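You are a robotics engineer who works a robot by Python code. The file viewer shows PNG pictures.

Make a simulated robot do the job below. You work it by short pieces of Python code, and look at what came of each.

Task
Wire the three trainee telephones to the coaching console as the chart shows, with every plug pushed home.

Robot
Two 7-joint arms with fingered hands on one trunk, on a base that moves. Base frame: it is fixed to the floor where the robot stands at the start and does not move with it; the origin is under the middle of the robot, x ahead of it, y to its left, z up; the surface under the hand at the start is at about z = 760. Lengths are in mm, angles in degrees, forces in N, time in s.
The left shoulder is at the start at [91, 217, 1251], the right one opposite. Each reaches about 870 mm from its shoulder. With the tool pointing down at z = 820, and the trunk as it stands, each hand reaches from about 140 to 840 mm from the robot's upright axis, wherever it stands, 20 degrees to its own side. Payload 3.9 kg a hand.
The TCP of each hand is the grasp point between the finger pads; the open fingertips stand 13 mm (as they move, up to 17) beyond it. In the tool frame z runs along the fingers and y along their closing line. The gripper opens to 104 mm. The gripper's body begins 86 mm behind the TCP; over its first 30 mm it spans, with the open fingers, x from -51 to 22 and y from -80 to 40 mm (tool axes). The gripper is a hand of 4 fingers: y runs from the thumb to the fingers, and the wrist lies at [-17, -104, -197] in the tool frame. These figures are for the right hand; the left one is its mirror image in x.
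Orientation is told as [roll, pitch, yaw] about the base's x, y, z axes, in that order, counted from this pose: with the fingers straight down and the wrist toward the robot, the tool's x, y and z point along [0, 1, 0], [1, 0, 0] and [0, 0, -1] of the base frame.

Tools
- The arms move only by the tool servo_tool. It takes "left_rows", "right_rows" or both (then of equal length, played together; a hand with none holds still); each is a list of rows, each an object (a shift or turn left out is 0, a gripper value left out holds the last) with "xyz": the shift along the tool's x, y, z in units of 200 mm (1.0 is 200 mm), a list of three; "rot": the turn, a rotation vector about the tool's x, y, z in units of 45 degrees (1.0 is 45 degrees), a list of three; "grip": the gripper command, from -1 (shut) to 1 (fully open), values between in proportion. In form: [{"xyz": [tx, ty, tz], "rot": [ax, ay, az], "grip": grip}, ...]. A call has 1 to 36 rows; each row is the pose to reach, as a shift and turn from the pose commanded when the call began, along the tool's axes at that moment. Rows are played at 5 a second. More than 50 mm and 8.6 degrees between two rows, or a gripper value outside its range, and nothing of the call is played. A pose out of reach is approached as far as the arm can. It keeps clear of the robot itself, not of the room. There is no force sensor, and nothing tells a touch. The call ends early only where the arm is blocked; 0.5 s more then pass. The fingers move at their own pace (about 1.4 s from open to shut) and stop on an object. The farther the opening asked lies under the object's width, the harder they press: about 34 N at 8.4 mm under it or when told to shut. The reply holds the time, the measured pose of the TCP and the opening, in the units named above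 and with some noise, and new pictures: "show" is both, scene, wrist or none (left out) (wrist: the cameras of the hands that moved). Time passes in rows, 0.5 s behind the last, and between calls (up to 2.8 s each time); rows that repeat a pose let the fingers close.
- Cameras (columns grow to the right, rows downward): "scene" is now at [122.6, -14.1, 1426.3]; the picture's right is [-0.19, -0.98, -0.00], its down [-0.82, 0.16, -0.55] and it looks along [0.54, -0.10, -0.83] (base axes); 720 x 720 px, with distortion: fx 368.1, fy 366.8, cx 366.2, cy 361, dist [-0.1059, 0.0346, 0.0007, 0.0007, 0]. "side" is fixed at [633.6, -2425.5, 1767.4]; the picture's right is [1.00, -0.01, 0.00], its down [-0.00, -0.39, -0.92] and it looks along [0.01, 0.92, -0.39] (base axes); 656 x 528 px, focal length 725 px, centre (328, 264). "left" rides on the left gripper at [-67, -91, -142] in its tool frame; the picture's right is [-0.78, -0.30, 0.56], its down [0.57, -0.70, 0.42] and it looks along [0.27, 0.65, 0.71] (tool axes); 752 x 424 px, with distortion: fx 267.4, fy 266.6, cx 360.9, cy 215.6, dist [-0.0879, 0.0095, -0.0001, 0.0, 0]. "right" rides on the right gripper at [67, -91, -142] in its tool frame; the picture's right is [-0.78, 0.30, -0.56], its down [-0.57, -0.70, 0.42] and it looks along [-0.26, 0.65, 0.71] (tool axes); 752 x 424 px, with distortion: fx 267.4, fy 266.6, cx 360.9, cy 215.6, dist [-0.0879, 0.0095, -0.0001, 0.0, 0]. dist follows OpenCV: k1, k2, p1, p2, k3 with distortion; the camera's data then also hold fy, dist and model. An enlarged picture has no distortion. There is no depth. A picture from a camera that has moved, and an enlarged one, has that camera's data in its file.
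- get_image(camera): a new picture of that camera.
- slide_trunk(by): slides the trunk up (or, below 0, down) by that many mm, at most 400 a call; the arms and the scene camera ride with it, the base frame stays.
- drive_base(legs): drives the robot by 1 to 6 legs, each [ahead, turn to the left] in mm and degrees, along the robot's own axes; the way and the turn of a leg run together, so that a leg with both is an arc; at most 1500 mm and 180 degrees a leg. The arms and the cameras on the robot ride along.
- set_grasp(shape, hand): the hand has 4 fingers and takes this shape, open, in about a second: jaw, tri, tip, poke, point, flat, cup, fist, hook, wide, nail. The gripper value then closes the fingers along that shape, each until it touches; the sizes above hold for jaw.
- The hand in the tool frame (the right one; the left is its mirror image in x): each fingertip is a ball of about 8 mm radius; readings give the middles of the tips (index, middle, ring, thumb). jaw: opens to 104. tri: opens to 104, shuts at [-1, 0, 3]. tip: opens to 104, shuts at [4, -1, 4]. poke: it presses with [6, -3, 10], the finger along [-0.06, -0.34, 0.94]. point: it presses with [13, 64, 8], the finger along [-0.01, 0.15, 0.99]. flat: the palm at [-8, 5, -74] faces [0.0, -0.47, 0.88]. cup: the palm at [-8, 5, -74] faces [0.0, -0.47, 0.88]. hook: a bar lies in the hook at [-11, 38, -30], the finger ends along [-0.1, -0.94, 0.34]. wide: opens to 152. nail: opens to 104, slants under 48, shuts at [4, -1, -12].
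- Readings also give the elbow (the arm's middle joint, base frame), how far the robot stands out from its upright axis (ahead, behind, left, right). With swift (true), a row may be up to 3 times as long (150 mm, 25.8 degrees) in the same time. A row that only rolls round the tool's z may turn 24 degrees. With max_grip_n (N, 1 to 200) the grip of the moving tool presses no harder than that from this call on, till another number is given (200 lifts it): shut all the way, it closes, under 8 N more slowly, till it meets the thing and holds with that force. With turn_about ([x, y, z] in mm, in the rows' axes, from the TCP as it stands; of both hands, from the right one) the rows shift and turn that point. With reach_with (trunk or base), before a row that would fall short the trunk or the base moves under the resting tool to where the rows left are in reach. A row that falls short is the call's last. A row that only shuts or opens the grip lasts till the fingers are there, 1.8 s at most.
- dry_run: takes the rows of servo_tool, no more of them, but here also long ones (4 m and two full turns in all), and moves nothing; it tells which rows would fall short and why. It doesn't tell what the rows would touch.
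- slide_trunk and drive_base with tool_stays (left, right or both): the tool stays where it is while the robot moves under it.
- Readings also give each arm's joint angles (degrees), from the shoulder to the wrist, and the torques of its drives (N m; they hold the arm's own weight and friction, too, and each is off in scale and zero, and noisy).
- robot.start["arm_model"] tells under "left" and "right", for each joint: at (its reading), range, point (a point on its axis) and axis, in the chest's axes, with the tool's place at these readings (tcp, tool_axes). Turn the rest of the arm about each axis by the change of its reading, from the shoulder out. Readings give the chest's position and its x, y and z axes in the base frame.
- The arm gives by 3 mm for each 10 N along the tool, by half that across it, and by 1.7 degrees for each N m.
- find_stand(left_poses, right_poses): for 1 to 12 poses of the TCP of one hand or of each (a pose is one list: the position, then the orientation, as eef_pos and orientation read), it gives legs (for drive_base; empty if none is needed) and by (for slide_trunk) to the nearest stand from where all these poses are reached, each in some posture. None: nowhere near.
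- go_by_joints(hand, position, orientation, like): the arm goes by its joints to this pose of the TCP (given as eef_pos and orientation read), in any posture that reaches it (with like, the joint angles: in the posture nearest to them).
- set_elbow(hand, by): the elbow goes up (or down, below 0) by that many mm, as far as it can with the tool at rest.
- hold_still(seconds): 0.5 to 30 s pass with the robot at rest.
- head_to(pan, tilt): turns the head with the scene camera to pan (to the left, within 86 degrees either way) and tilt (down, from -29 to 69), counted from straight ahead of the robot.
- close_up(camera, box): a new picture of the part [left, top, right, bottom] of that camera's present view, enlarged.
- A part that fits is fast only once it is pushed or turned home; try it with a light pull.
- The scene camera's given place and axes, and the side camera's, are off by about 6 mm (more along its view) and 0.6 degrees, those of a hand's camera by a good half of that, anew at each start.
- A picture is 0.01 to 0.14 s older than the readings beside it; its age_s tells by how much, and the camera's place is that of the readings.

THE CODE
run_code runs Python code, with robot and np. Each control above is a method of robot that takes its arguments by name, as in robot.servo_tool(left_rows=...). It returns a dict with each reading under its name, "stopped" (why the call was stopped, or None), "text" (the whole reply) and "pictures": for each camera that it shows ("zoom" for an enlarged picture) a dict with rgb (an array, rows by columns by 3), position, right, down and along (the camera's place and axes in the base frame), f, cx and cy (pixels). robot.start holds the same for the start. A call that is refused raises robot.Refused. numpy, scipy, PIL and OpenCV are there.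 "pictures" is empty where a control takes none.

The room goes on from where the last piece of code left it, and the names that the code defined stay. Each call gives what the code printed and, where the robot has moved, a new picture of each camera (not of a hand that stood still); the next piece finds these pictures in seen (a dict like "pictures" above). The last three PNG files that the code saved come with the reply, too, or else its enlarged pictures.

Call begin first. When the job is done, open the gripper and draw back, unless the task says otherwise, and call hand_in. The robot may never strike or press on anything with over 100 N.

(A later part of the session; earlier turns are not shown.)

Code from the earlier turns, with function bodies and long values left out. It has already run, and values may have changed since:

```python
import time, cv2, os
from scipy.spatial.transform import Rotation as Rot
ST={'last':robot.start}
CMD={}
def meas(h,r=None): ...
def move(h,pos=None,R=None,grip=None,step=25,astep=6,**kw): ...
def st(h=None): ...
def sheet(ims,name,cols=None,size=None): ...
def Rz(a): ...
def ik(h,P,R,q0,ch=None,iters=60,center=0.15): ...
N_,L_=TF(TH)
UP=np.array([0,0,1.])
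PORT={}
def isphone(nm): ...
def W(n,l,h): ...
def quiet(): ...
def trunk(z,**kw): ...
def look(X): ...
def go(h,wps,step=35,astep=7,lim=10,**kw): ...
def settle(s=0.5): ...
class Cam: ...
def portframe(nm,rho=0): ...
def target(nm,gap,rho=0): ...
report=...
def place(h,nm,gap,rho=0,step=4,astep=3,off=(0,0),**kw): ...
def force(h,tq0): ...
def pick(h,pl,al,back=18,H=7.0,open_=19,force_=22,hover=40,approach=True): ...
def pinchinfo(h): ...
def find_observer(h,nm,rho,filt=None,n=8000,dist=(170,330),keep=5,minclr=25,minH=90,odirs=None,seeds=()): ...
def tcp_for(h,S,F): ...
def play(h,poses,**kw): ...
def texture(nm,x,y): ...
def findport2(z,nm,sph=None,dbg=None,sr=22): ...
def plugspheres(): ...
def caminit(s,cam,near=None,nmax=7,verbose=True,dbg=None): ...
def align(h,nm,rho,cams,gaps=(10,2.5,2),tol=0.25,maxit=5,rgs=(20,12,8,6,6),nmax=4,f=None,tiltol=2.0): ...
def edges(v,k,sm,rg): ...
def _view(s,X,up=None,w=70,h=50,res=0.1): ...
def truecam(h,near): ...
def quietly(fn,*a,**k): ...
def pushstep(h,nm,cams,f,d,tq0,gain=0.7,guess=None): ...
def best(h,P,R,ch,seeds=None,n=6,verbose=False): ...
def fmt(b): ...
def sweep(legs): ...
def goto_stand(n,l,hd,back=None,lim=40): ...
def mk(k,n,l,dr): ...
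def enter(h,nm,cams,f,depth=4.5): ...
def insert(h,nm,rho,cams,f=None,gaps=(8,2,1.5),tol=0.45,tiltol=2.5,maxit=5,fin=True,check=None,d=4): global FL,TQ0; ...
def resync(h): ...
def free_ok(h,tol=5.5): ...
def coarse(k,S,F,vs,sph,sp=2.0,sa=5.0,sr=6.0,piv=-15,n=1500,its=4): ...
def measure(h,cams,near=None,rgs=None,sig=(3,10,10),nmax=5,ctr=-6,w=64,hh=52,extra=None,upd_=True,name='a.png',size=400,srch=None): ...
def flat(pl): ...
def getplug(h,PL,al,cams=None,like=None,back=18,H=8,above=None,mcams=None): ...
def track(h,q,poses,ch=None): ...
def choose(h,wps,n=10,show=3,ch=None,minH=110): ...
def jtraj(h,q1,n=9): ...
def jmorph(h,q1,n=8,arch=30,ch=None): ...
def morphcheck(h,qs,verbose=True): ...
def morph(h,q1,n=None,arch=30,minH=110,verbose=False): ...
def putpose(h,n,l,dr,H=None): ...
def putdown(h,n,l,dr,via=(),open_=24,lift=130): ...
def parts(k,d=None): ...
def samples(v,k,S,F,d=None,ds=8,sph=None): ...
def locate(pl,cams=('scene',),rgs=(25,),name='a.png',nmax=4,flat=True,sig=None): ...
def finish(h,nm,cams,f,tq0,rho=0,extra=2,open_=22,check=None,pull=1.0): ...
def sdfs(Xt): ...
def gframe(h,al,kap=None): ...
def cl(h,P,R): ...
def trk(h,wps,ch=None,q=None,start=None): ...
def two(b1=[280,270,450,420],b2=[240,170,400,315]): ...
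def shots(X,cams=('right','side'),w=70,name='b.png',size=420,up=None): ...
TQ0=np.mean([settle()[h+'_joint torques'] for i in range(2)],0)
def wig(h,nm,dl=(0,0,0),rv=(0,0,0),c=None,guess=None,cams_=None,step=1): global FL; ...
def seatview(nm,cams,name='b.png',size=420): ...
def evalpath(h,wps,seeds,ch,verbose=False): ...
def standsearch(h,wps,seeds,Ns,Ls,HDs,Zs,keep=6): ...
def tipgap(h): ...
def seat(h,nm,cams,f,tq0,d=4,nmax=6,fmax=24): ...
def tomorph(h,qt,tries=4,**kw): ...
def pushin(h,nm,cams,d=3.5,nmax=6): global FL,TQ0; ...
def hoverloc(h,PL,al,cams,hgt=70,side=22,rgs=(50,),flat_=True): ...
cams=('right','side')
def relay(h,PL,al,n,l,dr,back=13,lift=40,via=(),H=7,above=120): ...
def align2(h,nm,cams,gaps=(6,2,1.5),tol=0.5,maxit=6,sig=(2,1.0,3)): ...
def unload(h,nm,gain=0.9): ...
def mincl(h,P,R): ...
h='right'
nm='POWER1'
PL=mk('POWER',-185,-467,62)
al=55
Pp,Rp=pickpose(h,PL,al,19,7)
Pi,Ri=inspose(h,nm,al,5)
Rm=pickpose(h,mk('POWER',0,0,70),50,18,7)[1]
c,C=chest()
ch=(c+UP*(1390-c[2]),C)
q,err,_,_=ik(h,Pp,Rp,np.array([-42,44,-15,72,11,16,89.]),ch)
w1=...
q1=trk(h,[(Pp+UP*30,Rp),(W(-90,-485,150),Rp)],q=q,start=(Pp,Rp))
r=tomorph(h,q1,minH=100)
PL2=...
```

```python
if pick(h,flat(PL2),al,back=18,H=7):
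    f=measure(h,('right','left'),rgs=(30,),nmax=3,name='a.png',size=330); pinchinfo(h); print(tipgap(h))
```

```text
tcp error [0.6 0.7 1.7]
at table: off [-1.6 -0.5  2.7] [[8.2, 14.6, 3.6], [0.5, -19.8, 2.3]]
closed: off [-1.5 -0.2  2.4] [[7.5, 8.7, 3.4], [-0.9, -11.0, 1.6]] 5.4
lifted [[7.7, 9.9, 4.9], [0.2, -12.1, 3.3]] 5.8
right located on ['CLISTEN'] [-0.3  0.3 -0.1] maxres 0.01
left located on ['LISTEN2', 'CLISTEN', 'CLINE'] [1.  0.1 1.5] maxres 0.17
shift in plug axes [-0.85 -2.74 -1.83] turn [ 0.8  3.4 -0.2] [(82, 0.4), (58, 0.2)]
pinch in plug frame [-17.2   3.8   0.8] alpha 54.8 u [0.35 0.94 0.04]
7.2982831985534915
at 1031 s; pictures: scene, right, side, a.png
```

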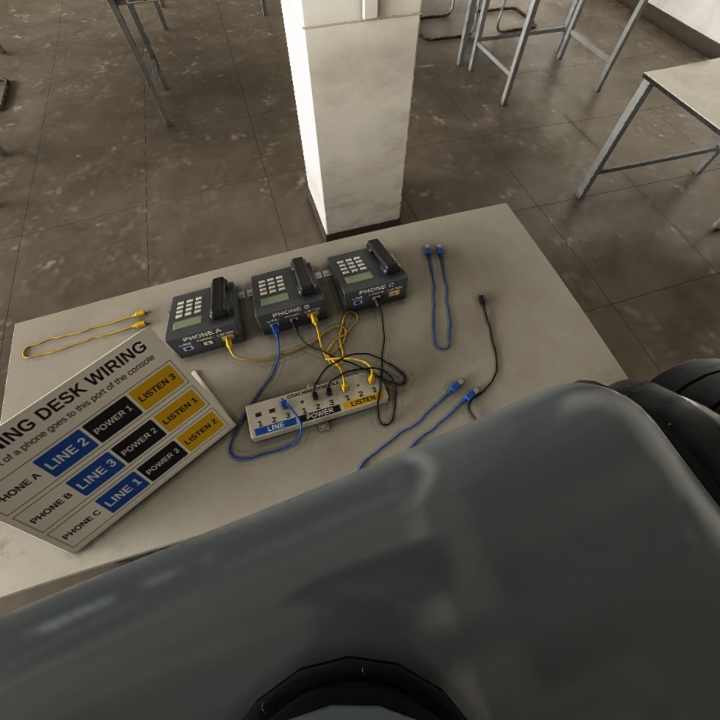

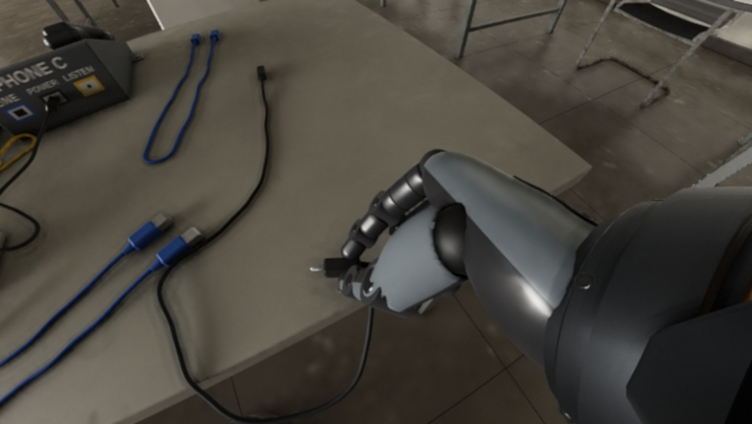

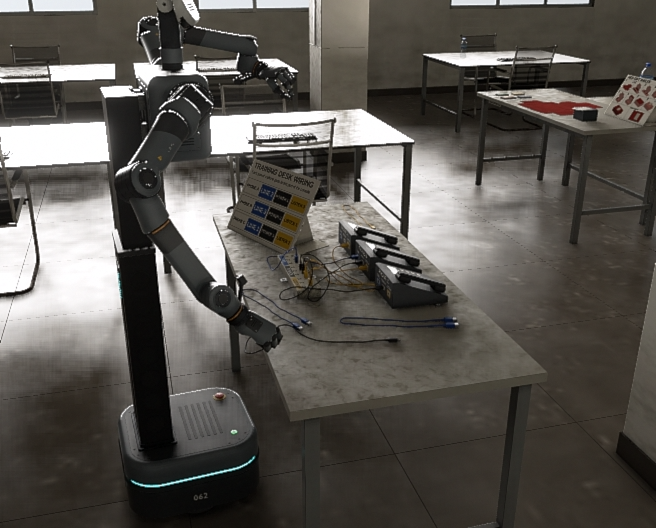

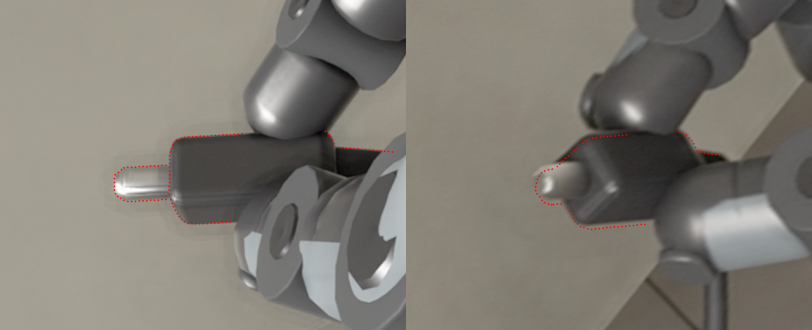

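```python
resync(h); p,R=CMD[h]; rho=5; Pt,Rtg=tcp_for(h,*target(nm,20,rho))
wp=[(W(-100,-480,90),R),(W(20,-420,200),R),(W(90,-200,250),Rm),(W(80,0,220),Rz(-25)@Rtg),(Pt+UP*85+N_*15,Rtg)]
trk(h,wp); r=go(h,wp,step=18,lim=6); settle(); st(h); print(tipgap(h)); look(W(40,-100,30)); two([250,280,480,480],[240,190,420,345])
```

```text
[-100. -480.   90.] q [-45.  52.  -8.  94.  23.  -3.  85.] m 18 clr 196 body 200 other 313
[  20. -420.  200.] q [-38.  59.  -3. 113.  25. -27.  94.] m 21 clr 218 body 225 other 314
[  90. -200.  250.] q [-14.  49. -22. 123.  13. -49.  99.] m 21 clr 295 body 156 other 315
[ 80.  -0. 220.] q [ 16.  38. -71. 100. -57. -52.  52.] m 21 clr 179 body 104 other 314
[ 11.  31. 170.] q [ 19.  46. -79.  96. -82. -33.  75.] m 44 clr 150 body 121 other 314
right [562.5, -112.4, 931.5] [-52.7, -17.8, 98.6] gap 5.7 q [19.1, 45.8, -79.7, 96.4, -81.6, -33.7, 74.5] elb [445.0, -576.3, 1189.6]
t 1044.0 base [148.7, -252.7, 19.8] chest [148.9, -252.7, 1392.0] head [-23.3, 63.4]
7.355085099395378
at 1045 s; pictures: scene, right, side, a.png, b.png
```

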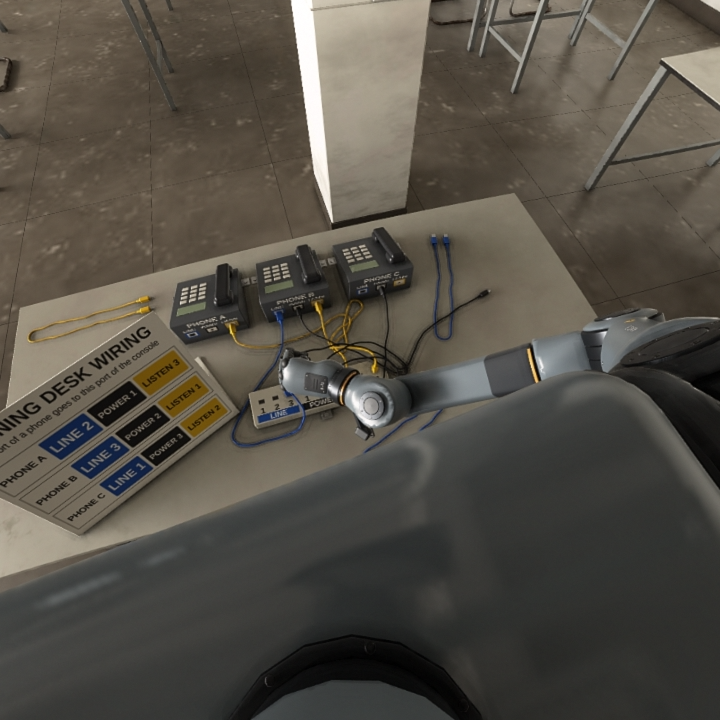

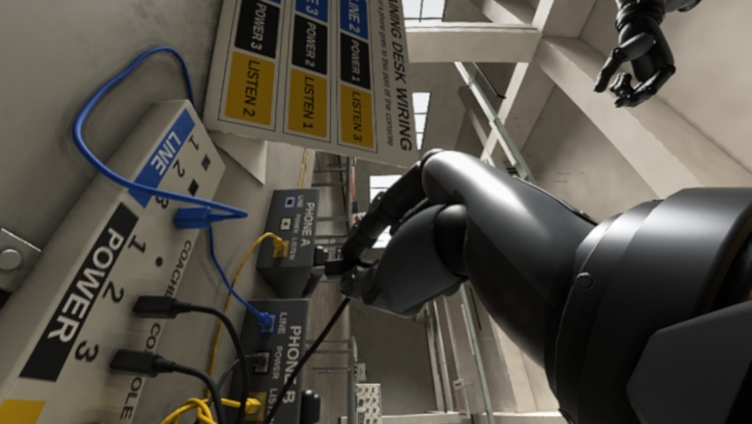

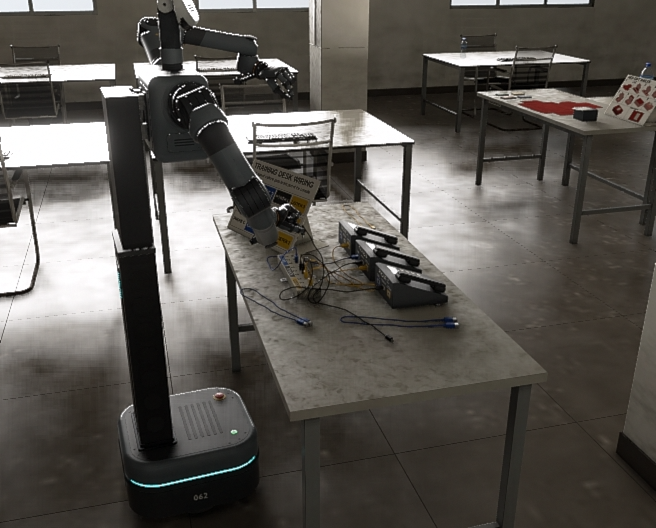

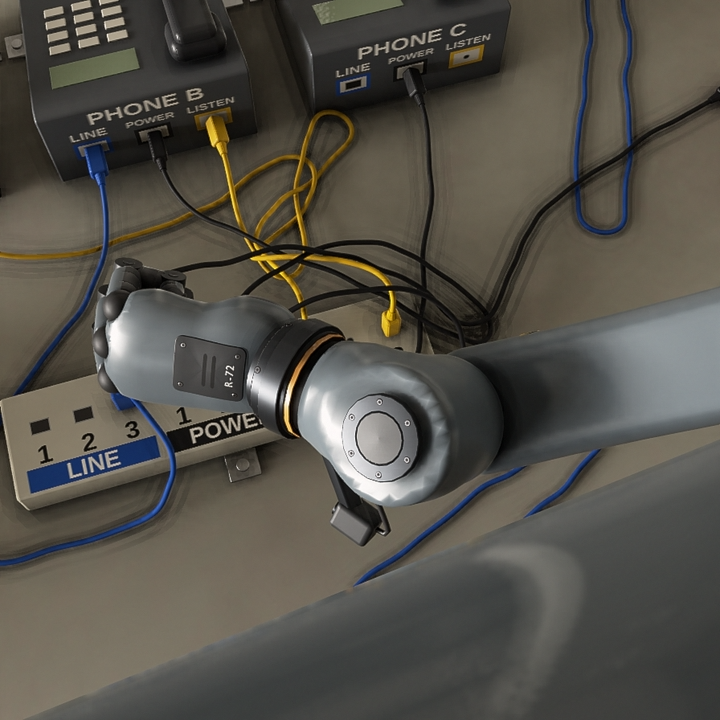

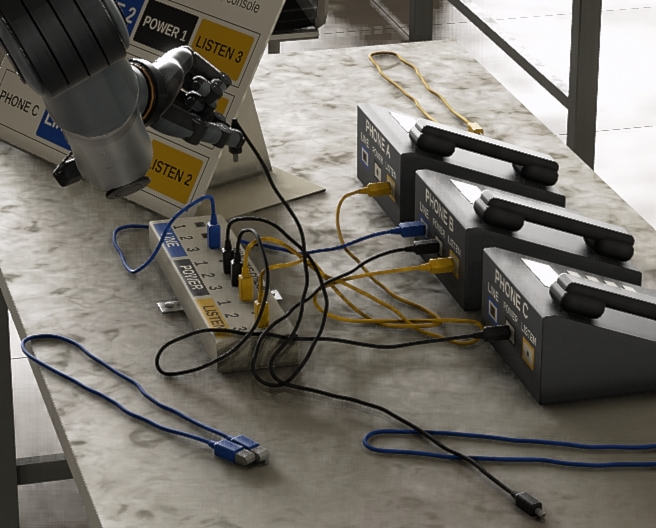

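```python
r=go(h,[(Pt+UP*40-L_*8+N_*5,Rtg),(Pt+UP*12-L_*5,Rtg)],step=8,lim=2); settle(); print(tipgap(h))
f=measure(h,('right','side'),near=PORT[nm],ctr=0,nmax=4,rgs=(40,),sig=(3,10,15),size=330,name='c.png'); report(f,nm); pinchinfo(h)
resync(h)
for rho_ in (-5,0,5,10): print(rho_,[cl(h,*tcp_for(h,*target(nm,gp,rho_))) for gp in (-9,)])
shots(PORT[nm]+UP*40,('right','side'),w=130)
```

```text
7.355085099395378
right located on ['POWER1', 'LINE1'] [ 0.1 -0.5 -0.7] maxres 0.04
side located on ['LINE1', 'APOWER', 'ALINE', 'CLINE', 'CLISTEN'] [-0.4  0.3  0.3] maxres 0.11
shift in plug axes [-1.78  0.63 -0.17] turn [-2.2  4.   0.6] [(65, 0.5), (74, 0.3)]
POWER1 tip depth -33.80  lateral 0.65 -5.86  tilt 0.2 -4.0 roll -6.2  shoulder gap 42.98
pinch in plug frame [-16.4   3.3  -1.1] alpha 55.6 u [0.42 0.91 0.05]
-5 [{'table': 29, 'console': 10, 'plugs': 0}]
0 [{'table': 29, 'console': 10, 'plugs': 3}]
5 [{'table': 29, 'console': 10, 'plugs': 5}]
10 [{'table': 29, 'console': 10, 'plugs': 5}]
at 1048 s; pictures: scene, right, side, c.png, b.png
```

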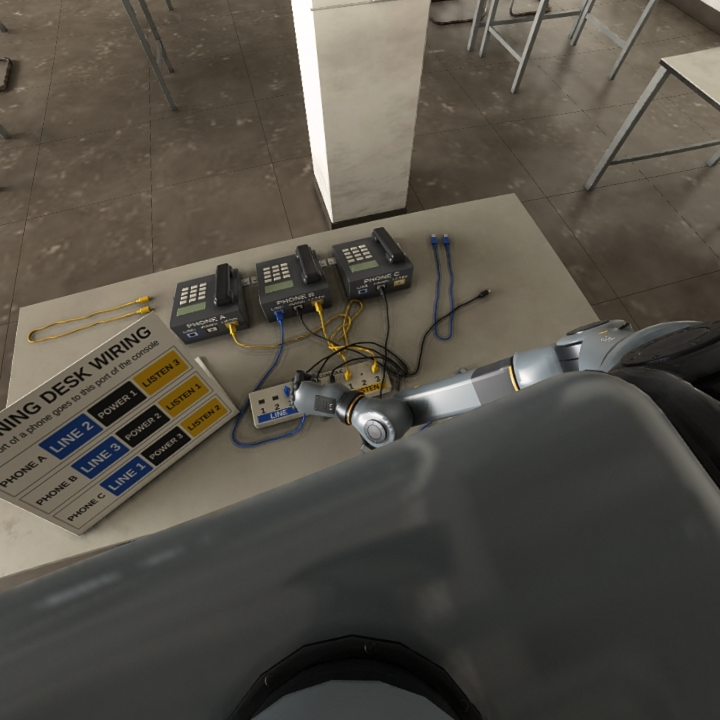

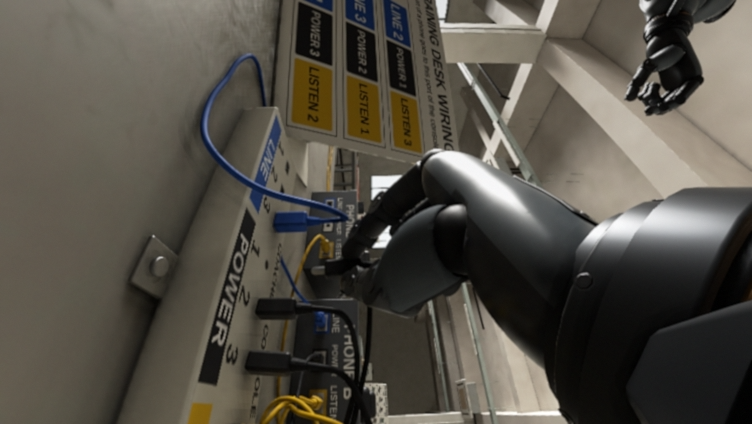

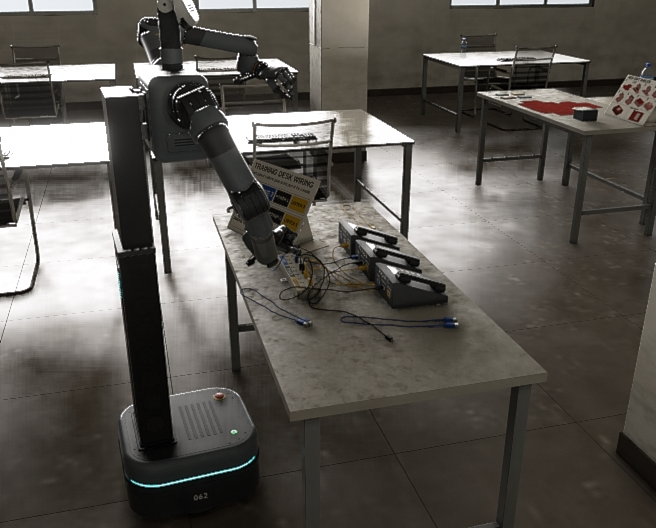

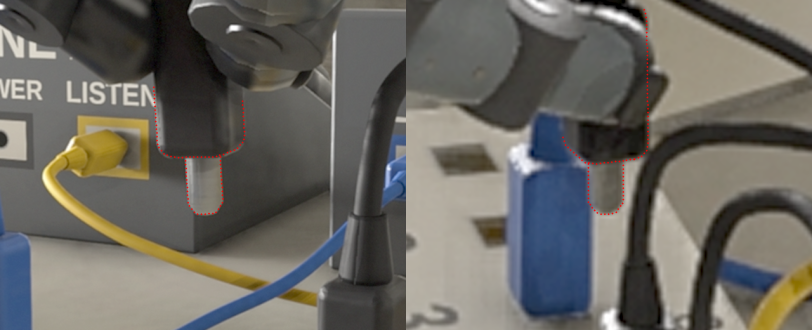

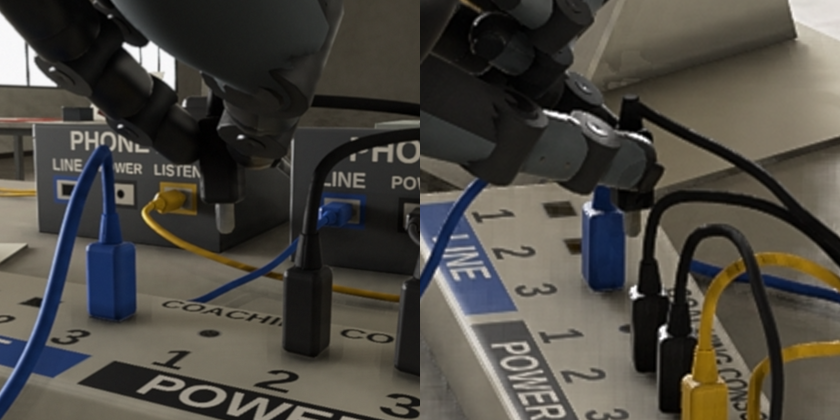

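```python
rho=6
place(h,nm,22,rho); settle()
f=measure(h,cams,near=PORT[nm],ctr=0,nmax=4,rgs=(15,),sig=(3,10,15),size=330,name='c.png'); report(f,nm); pinchinfo(h)
place(h,nm,12,rho); settle()
FL=align2(h,nm,cams,gaps=(6,2,1.5),tol=0.65)
shots(PORT[nm]+UP*30,('right','side'),w=110)
```

```text
right located on ['POWER1', 'LINE1'] [0.1 1.  0.1] maxres 0.03
side located on ['APOWER', 'CLINE', 'ALINE', 'CLISTEN'] [-0.3  0.1  0.1] maxres 0.1
shift in plug axes [ 0.28 -1.45 -0.33] turn [-0.6 -0.1 -0.7] [(70, 0.5), (62, 0.6)]
POWER1 tip depth -21.72  lateral -1.60 -0.13  tilt -0.7 0.2 roll -7.5  shoulder gap 30.92
pinch in plug frame [-17.2   7.6  -0.1] alpha 54.9 u [0.42 0.9  0.04]
[2, 4] [(68, 0.3), (24, 0.3)] POWER1 tip depth -6.29  lateral 0.24 1.22  tilt 0.0 0.0 roll -7.0  shoulder gap 15.49
[3, 4] [(69, 0.4), (20, 0.2)] POWER1 tip depth -1.90  lateral -0.27 -0.72  tilt 0.0 -0.0 roll -7.1  shoulder gap 11.10
[2, 4] [(72, 0.3), (22, 0.4)] POWER1 tip depth -1.08  lateral 0.87 -0.93  tilt -0.0 -0.0 roll -6.8  shoulder gap 10.28
[2, 4] [(70, 0.3), (18, 0.2)] POWER1 tip depth -1.92  lateral -0.21 0.15  tilt -0.1 -0.1 roll -7.5  shoulder gap 11.12
at 1056 s; pictures: scene, right, side, c.png, a.png, b.png
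```

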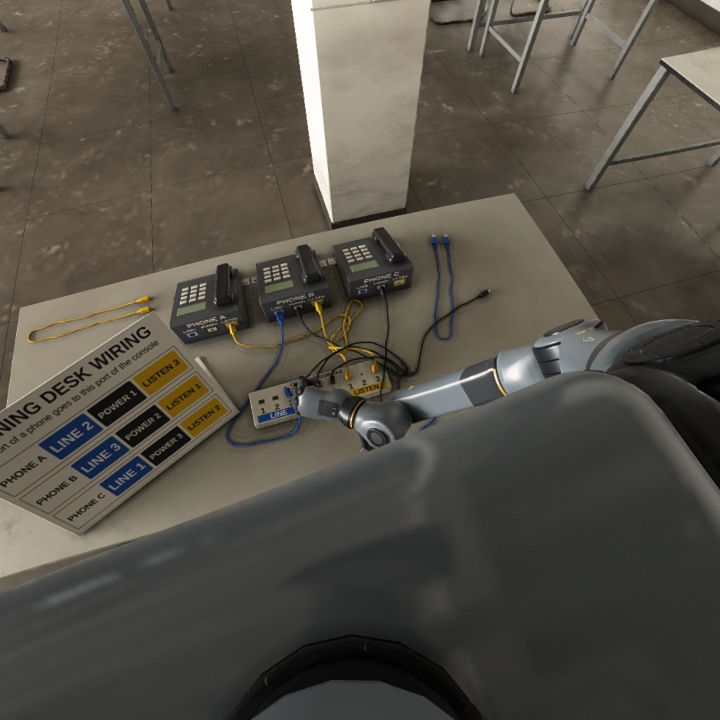

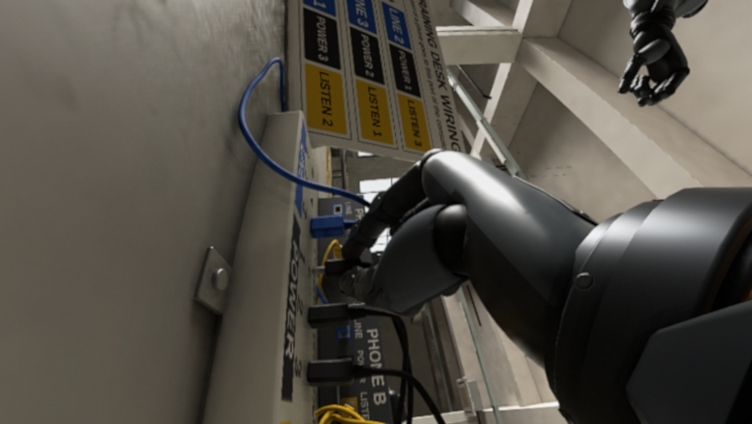

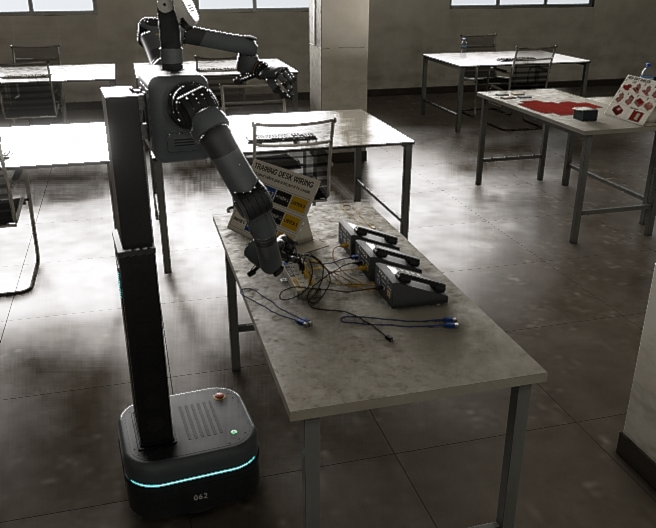

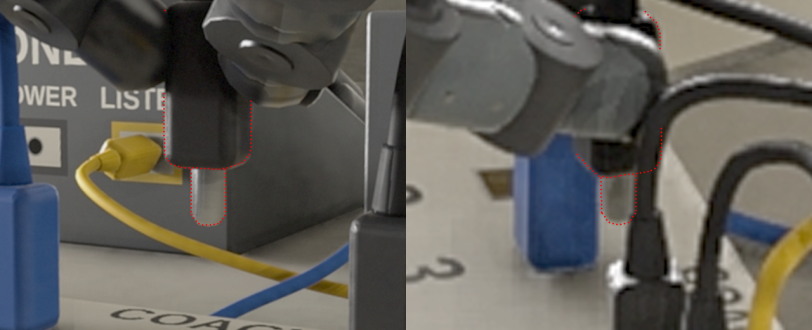

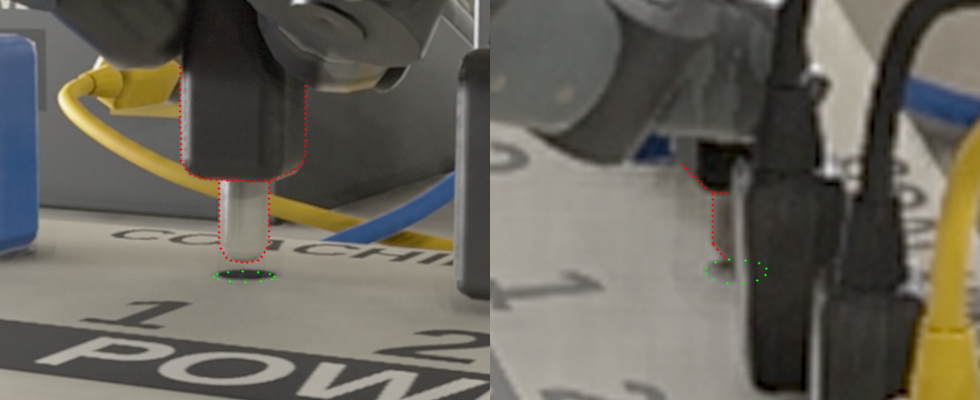

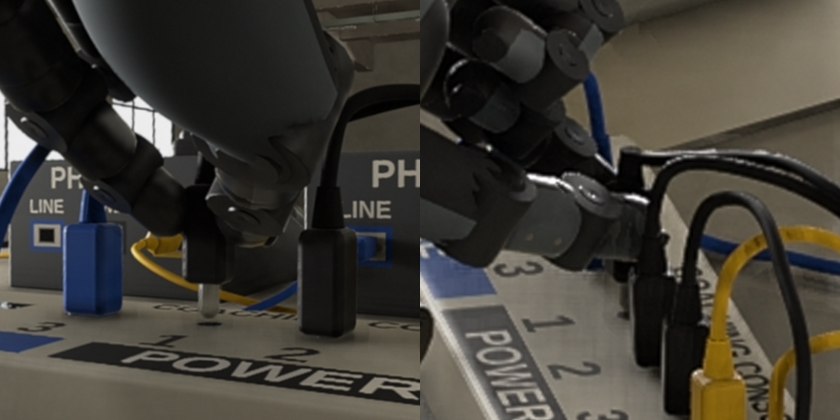

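```python
ok=pushin(h,nm,cams,nmax=3); print(ok,cl(h,*meas(h)))
shots(PORT[nm]+UP*25,('right','side'),w=100)
```

```text
enter F [ 2.5 -1.5 -2.5] | POWER1 tip depth 2.21  lateral 0.12 -0.06  tilt 1.3 -7.0 roll -9.5  shoulder gap 6.92 | lag 2.2 tcp off [ 0.2 -1.8  2.1] tips [[8.0, 8.4, 4.0], [-4.6, -8.3, 1.8]] 4.6 [(55, 0.5), (21, 0.3)]
push 3.5 lat [ 0.5 -2. ] F [ 5.3 -1.  -5.1] | POWER1 tip depth 2.75  lateral 1.57 -0.72  tilt 6.1 -10.2 roll -11.2  shoulder gap 6.25 | lag 5.1 tcp off [-2.9 -0.9  3.5] tips [[8.3, 10.4, 4.2], [-5.2, -8.7, 3.2]] 4.5 [(46, 0.5), (20, 0.6)]
push 3.5 lat [ 2. -2.] F [ 8.7 -2.2 -5.1] | POWER1 tip depth 4.12  lateral 1.01 -0.65  tilt 2.7 -8.9 roll -14.7  shoulder gap 4.95 | lag 7.3 tcp off [-4.   0.3  4.1] tips [[8.3, 10.4, 4.2], [-5.8, -6.5, 1.1]] 4.1 [(53, 0.7), (24, 0.3)]
push 3.5 lat [ 1. -2.] F [11.4 -3.2 -5.7] | POWER1 tip depth 3.81  lateral 0.39 0.25  tilt -1.6 -7.5 roll -16.0  shoulder gap 5.31 | lag 11.1 tcp off [-4.6  0.5  4.8] tips [[8.3, 10.4, 4.2], [-6.7, -7.0, 1.4]] 3.8 [(46, 0.7), (24, 0.3)]
False {'table': 28, 'console': 8, 'plugs': 10}
at 1066 s; pictures: scene, right, side, a.png, b.png
```

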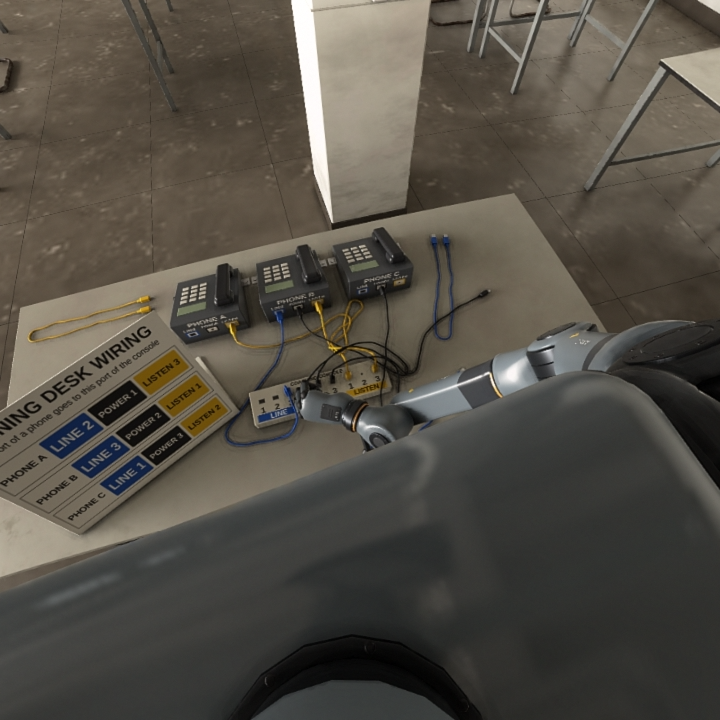

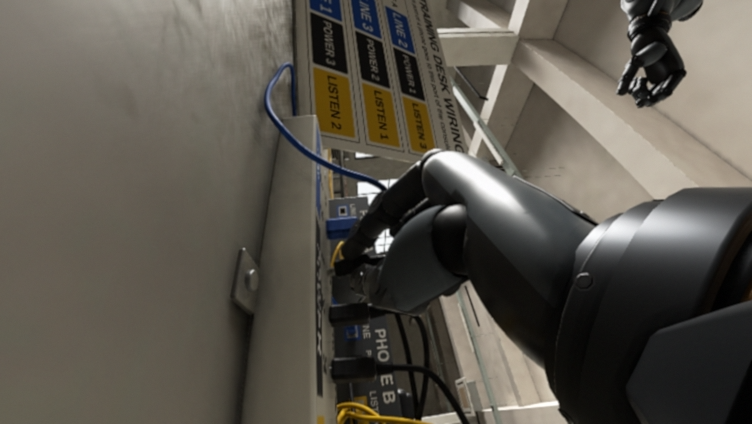

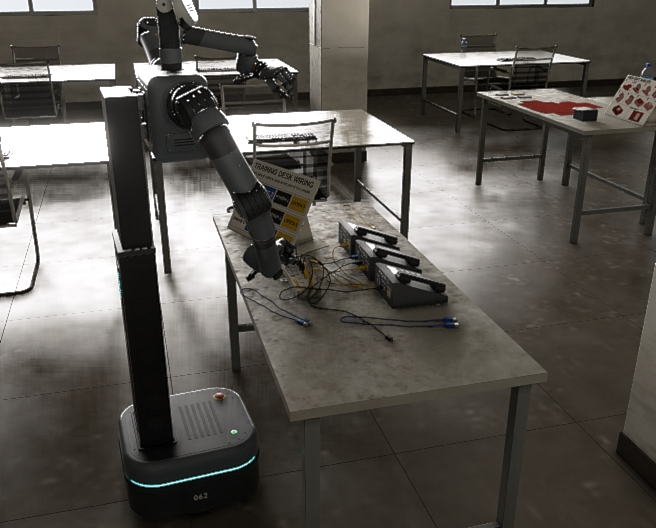

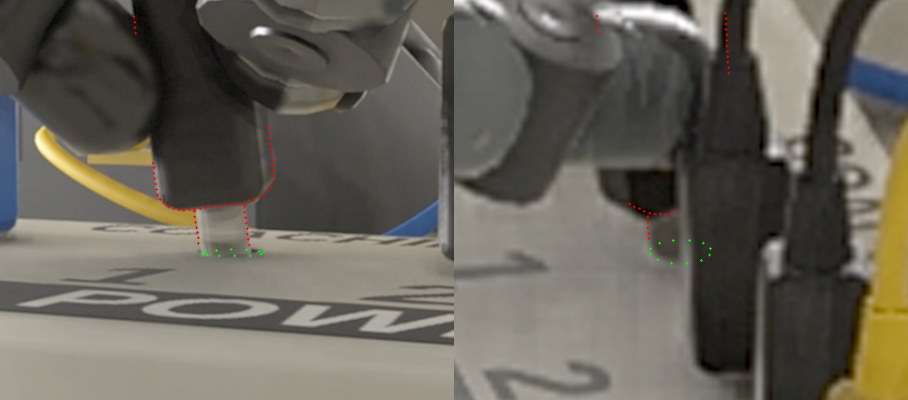

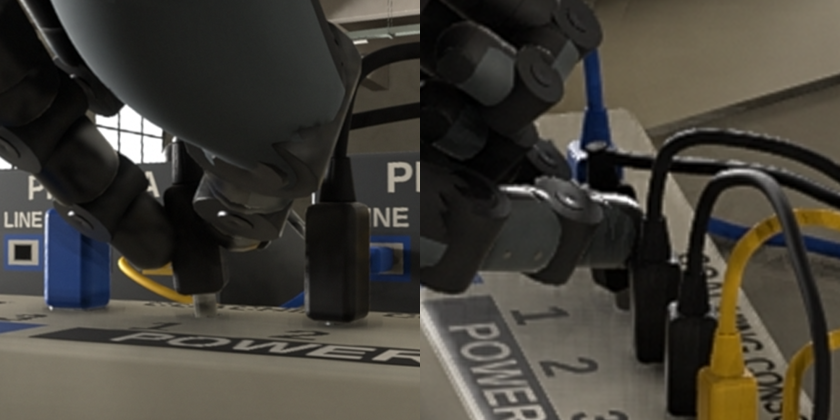

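```python
def tiltview(nm,name='b.png',w=64):
    """enlarged views with the port axis drawn in"""
    F0=portframe(nm); X=PORT[nm]-F0[:,0]*20; ims=[]
    for c_ in cams:
        v=Cam(c_,PORT[nm],3,verbose=False).view(X,-F0[:,0] if not isphone(nm) else UP,w,w); im=v['rgb'].copy()
        im=(255*(im/255.)**0.6).astype(np.uint8)
        for t in np.arange(0,46,2.0):
            d=PORT[nm]-F0[:,0]*t-v['position']; u=v['cx']+v['f']*(d@v['right'])/(d@v['along']); vv=v['cy']+v['f']*(d@v['down'])/(d@v['along'])
            cv2.circle(im,(int(round(u)),int(round(vv))),2,(0,255,0) if t%10 else (255,0,0),-1)
        ims.append(im)
    sheet(ims,name,size=460)
p,R=CMD[h]; move(h,p+N_*4-L_*1.5+UP*1.5,R,step=1); settle(); print((portframe(nm).T@force(h,TQ0)).round(1),ST['last'][h+'_fingertips'][::3]); tiltview(nm)
```

```text
[ 8.8 -4.1 -7.5] [[8.3, 10.4, 4.2], [-5.8, -6.3, 1.4]]
at 1068 s; pictures: scene, side, b.png
```

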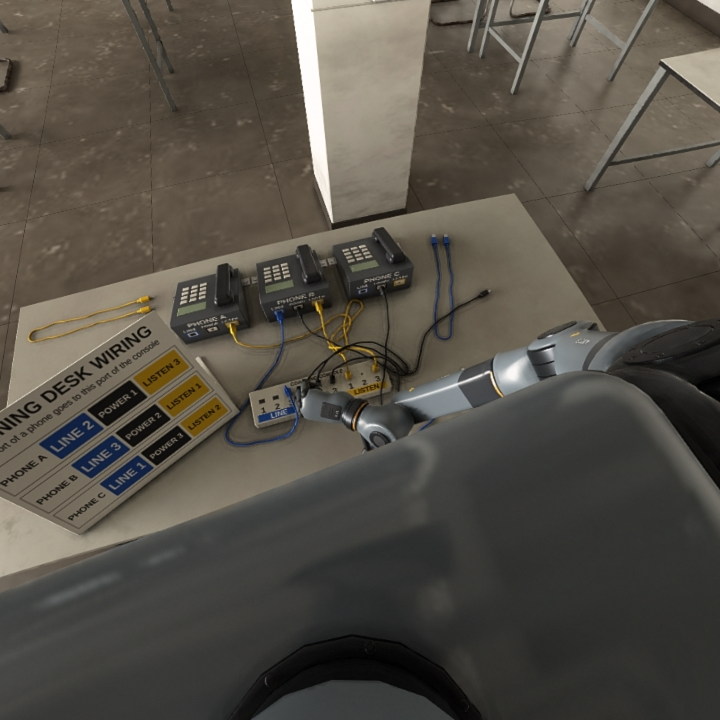

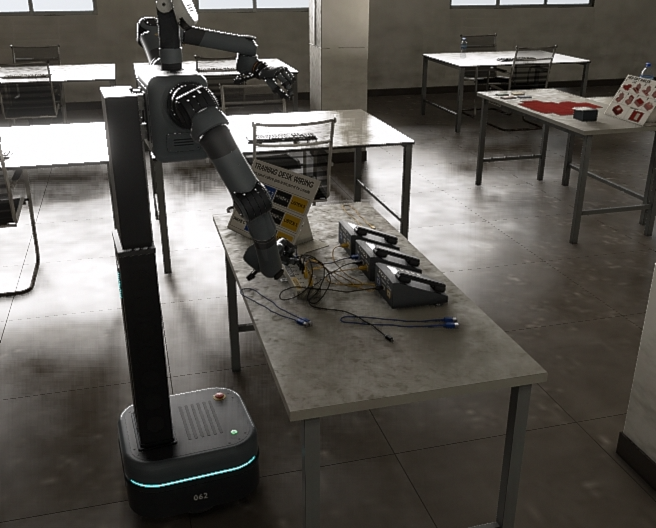

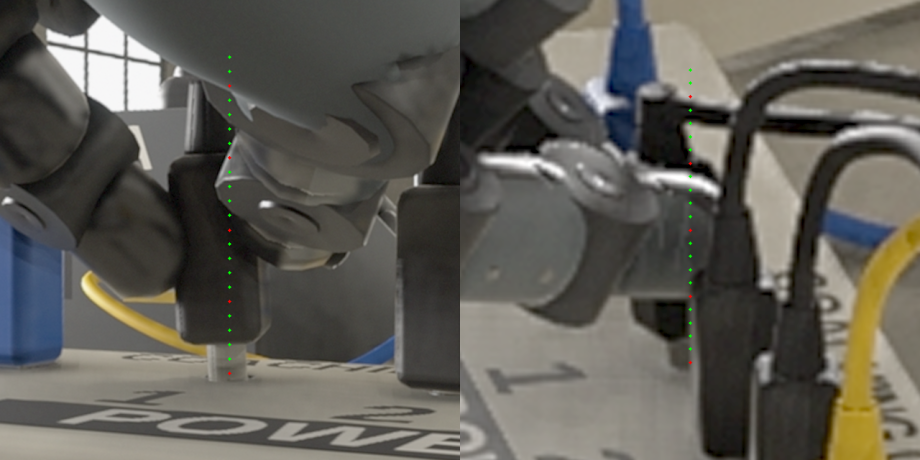

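```python
def piv(h,nm,dl=(0,0,0),rv=(0,0,0),hgt=0,view=True,step=1):
    F0=portframe(nm); B=np.stack([N_,L_,UP],1); p,R=CMD[h]; pm,Rm=meas(h); c_=PORT[nm]-F0[:,0]*hgt
    Q=Rot.from_rotvec(B@np.radians(rv)).as_matrix(); cc=c_+(p-pm)
    move(h,cc+Q@(p-cc)+B@np.array(dl,float),Q@R,step=step,astep=1.5); settle()
    print('F',(F0.T@force(h,TQ0)).round(1),'off',(F0.T@(meas(h)[0]-CMD[h][0])).round(1),ST['last'][h+'_fingertips'][::3],cl(h,*meas(h)))
    if view: tiltview(nm)
piv(h,nm,(0,0,-1),(4,5,0))
```

```text
F [ 8.4 -4.3 -8.5] off [-3.8  1.   5.3] [[8.3, 10.4, 4.2], [-5.8, -6.3, 1.4]] {'table': 38, 'console': 8, 'plugs': 6}
at 1070 s; pictures: scene, right, side, b.png
```

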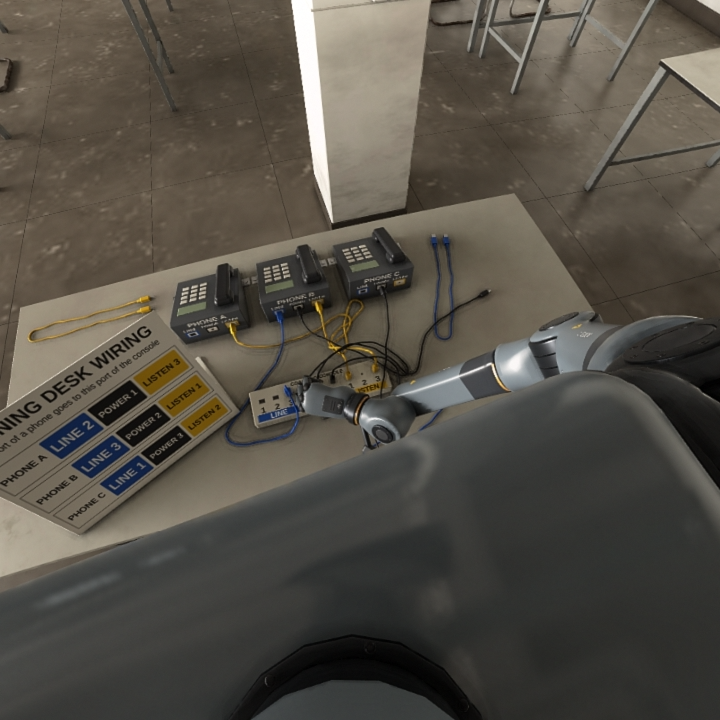

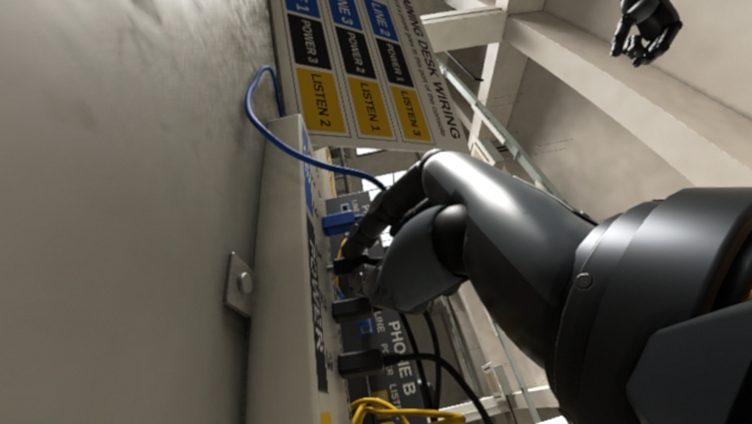

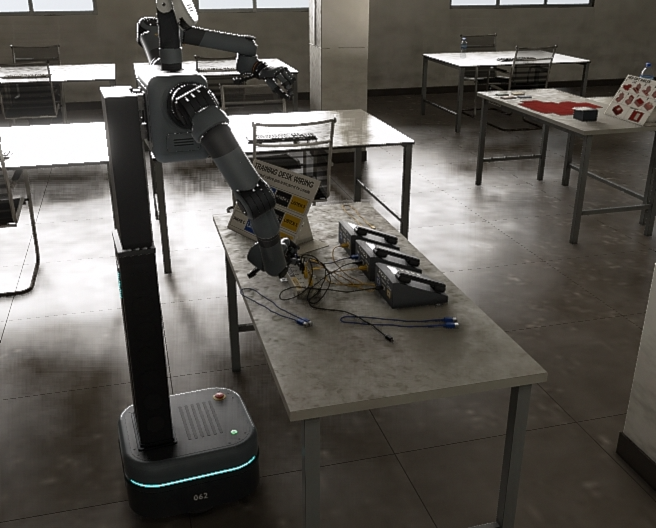

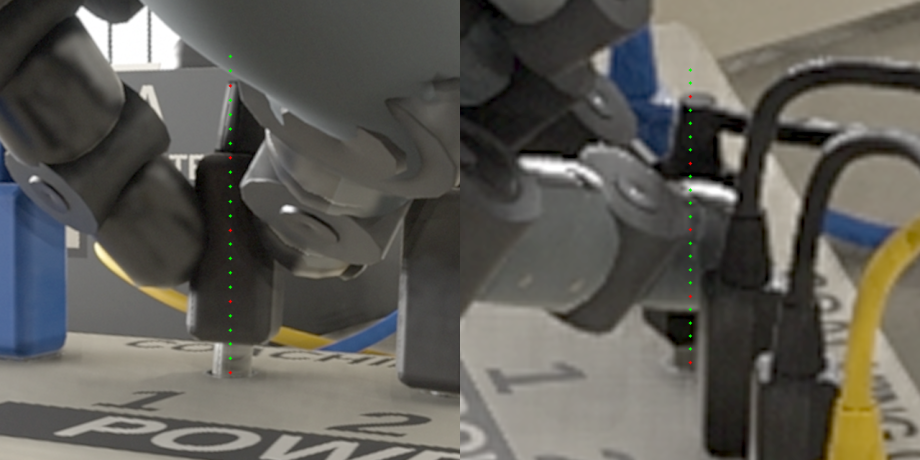

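```python
piv(h,nm,(0,0,-3.5),view=False); piv(h,nm,(0,0,-3))
```

```text
F [13.  -5.1 -7.3] off [-6.6 -0.2  4.5] [[8.3, 10.4, 4.2], [-5.8, -6.3, 1.4]] {'table': 37, 'console': 7, 'plugs': 5}
F [10.9 -4.4 -7.1] off [-5.9  2.3  4.6] [[8.3, 10.4, 4.2], [-5.8, -6.3, 1.4]] {'table': 33, 'console': 4, 'plugs': 7}
at 1072 s; pictures: scene, right, side, b.png
```

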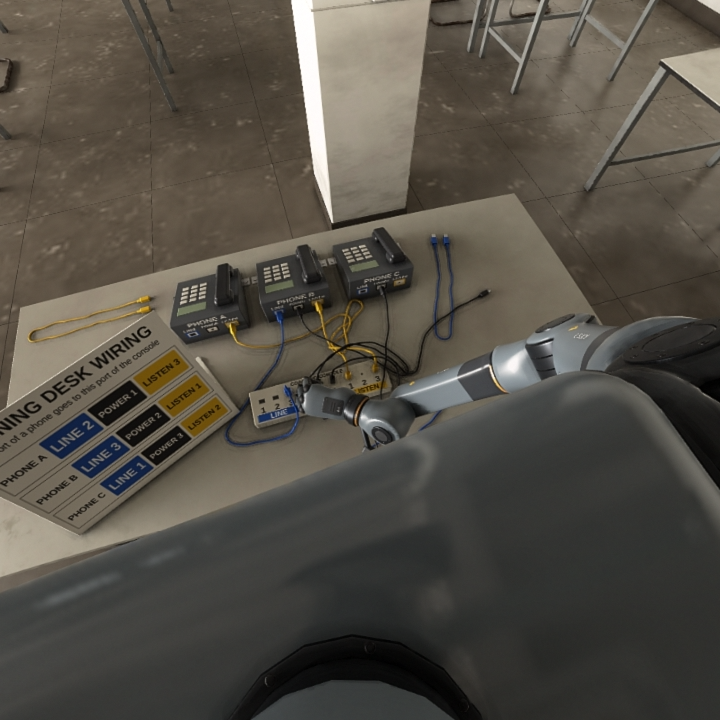

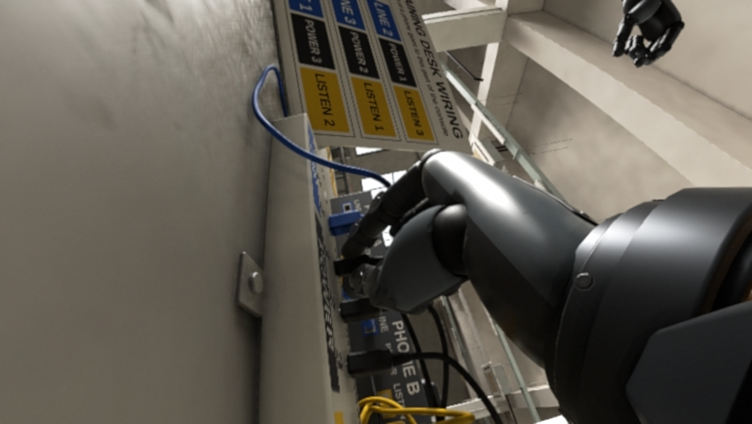

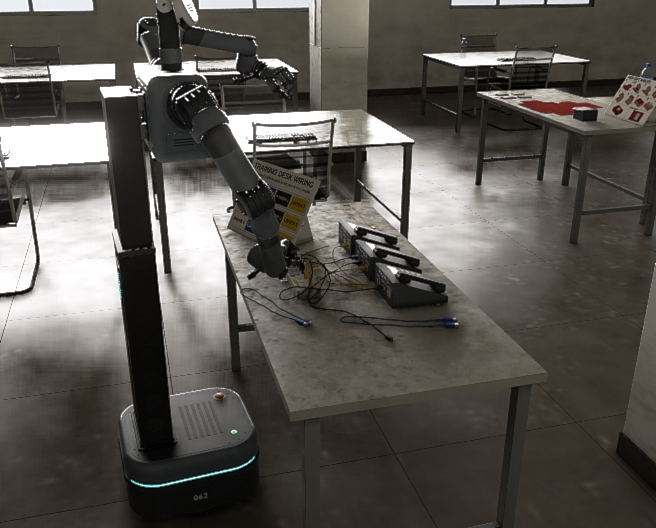

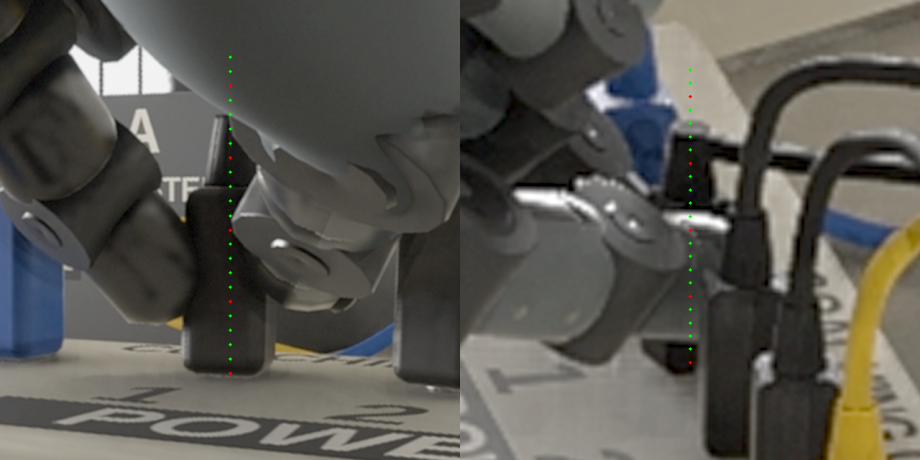

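```python
unload(h,nm)
FL['F']=portframe(nm,12)
g=finish(h,nm,cams,FL,TQ0,rho,extra=1,open_=17)
ims=[]
for n_ in ('LINE3','POWER1','POWER2','POWER3'):
    v=Cam('right',PORT[n_],3,verbose=False).view(PORT[n_]+UP*8,UP,26,28); ims.append((255*(v['rgb']/255.)**0.6).astype(np.uint8))
sheet(ims,'b.png',size=330)
```

```text
unloaded [12.3 -3.9 -2.5]
pressed 11.8 N, pulled -1.6 N
POWER1 tip depth 9.32  lateral -0.34 -0.15  tilt -1.2 0.6 roll -20.2  shoulder gap -0.12
[(89, 0.8), (84, 0.3)]
at 1082 s; pictures: scene, right, side, a.png, b.png
```

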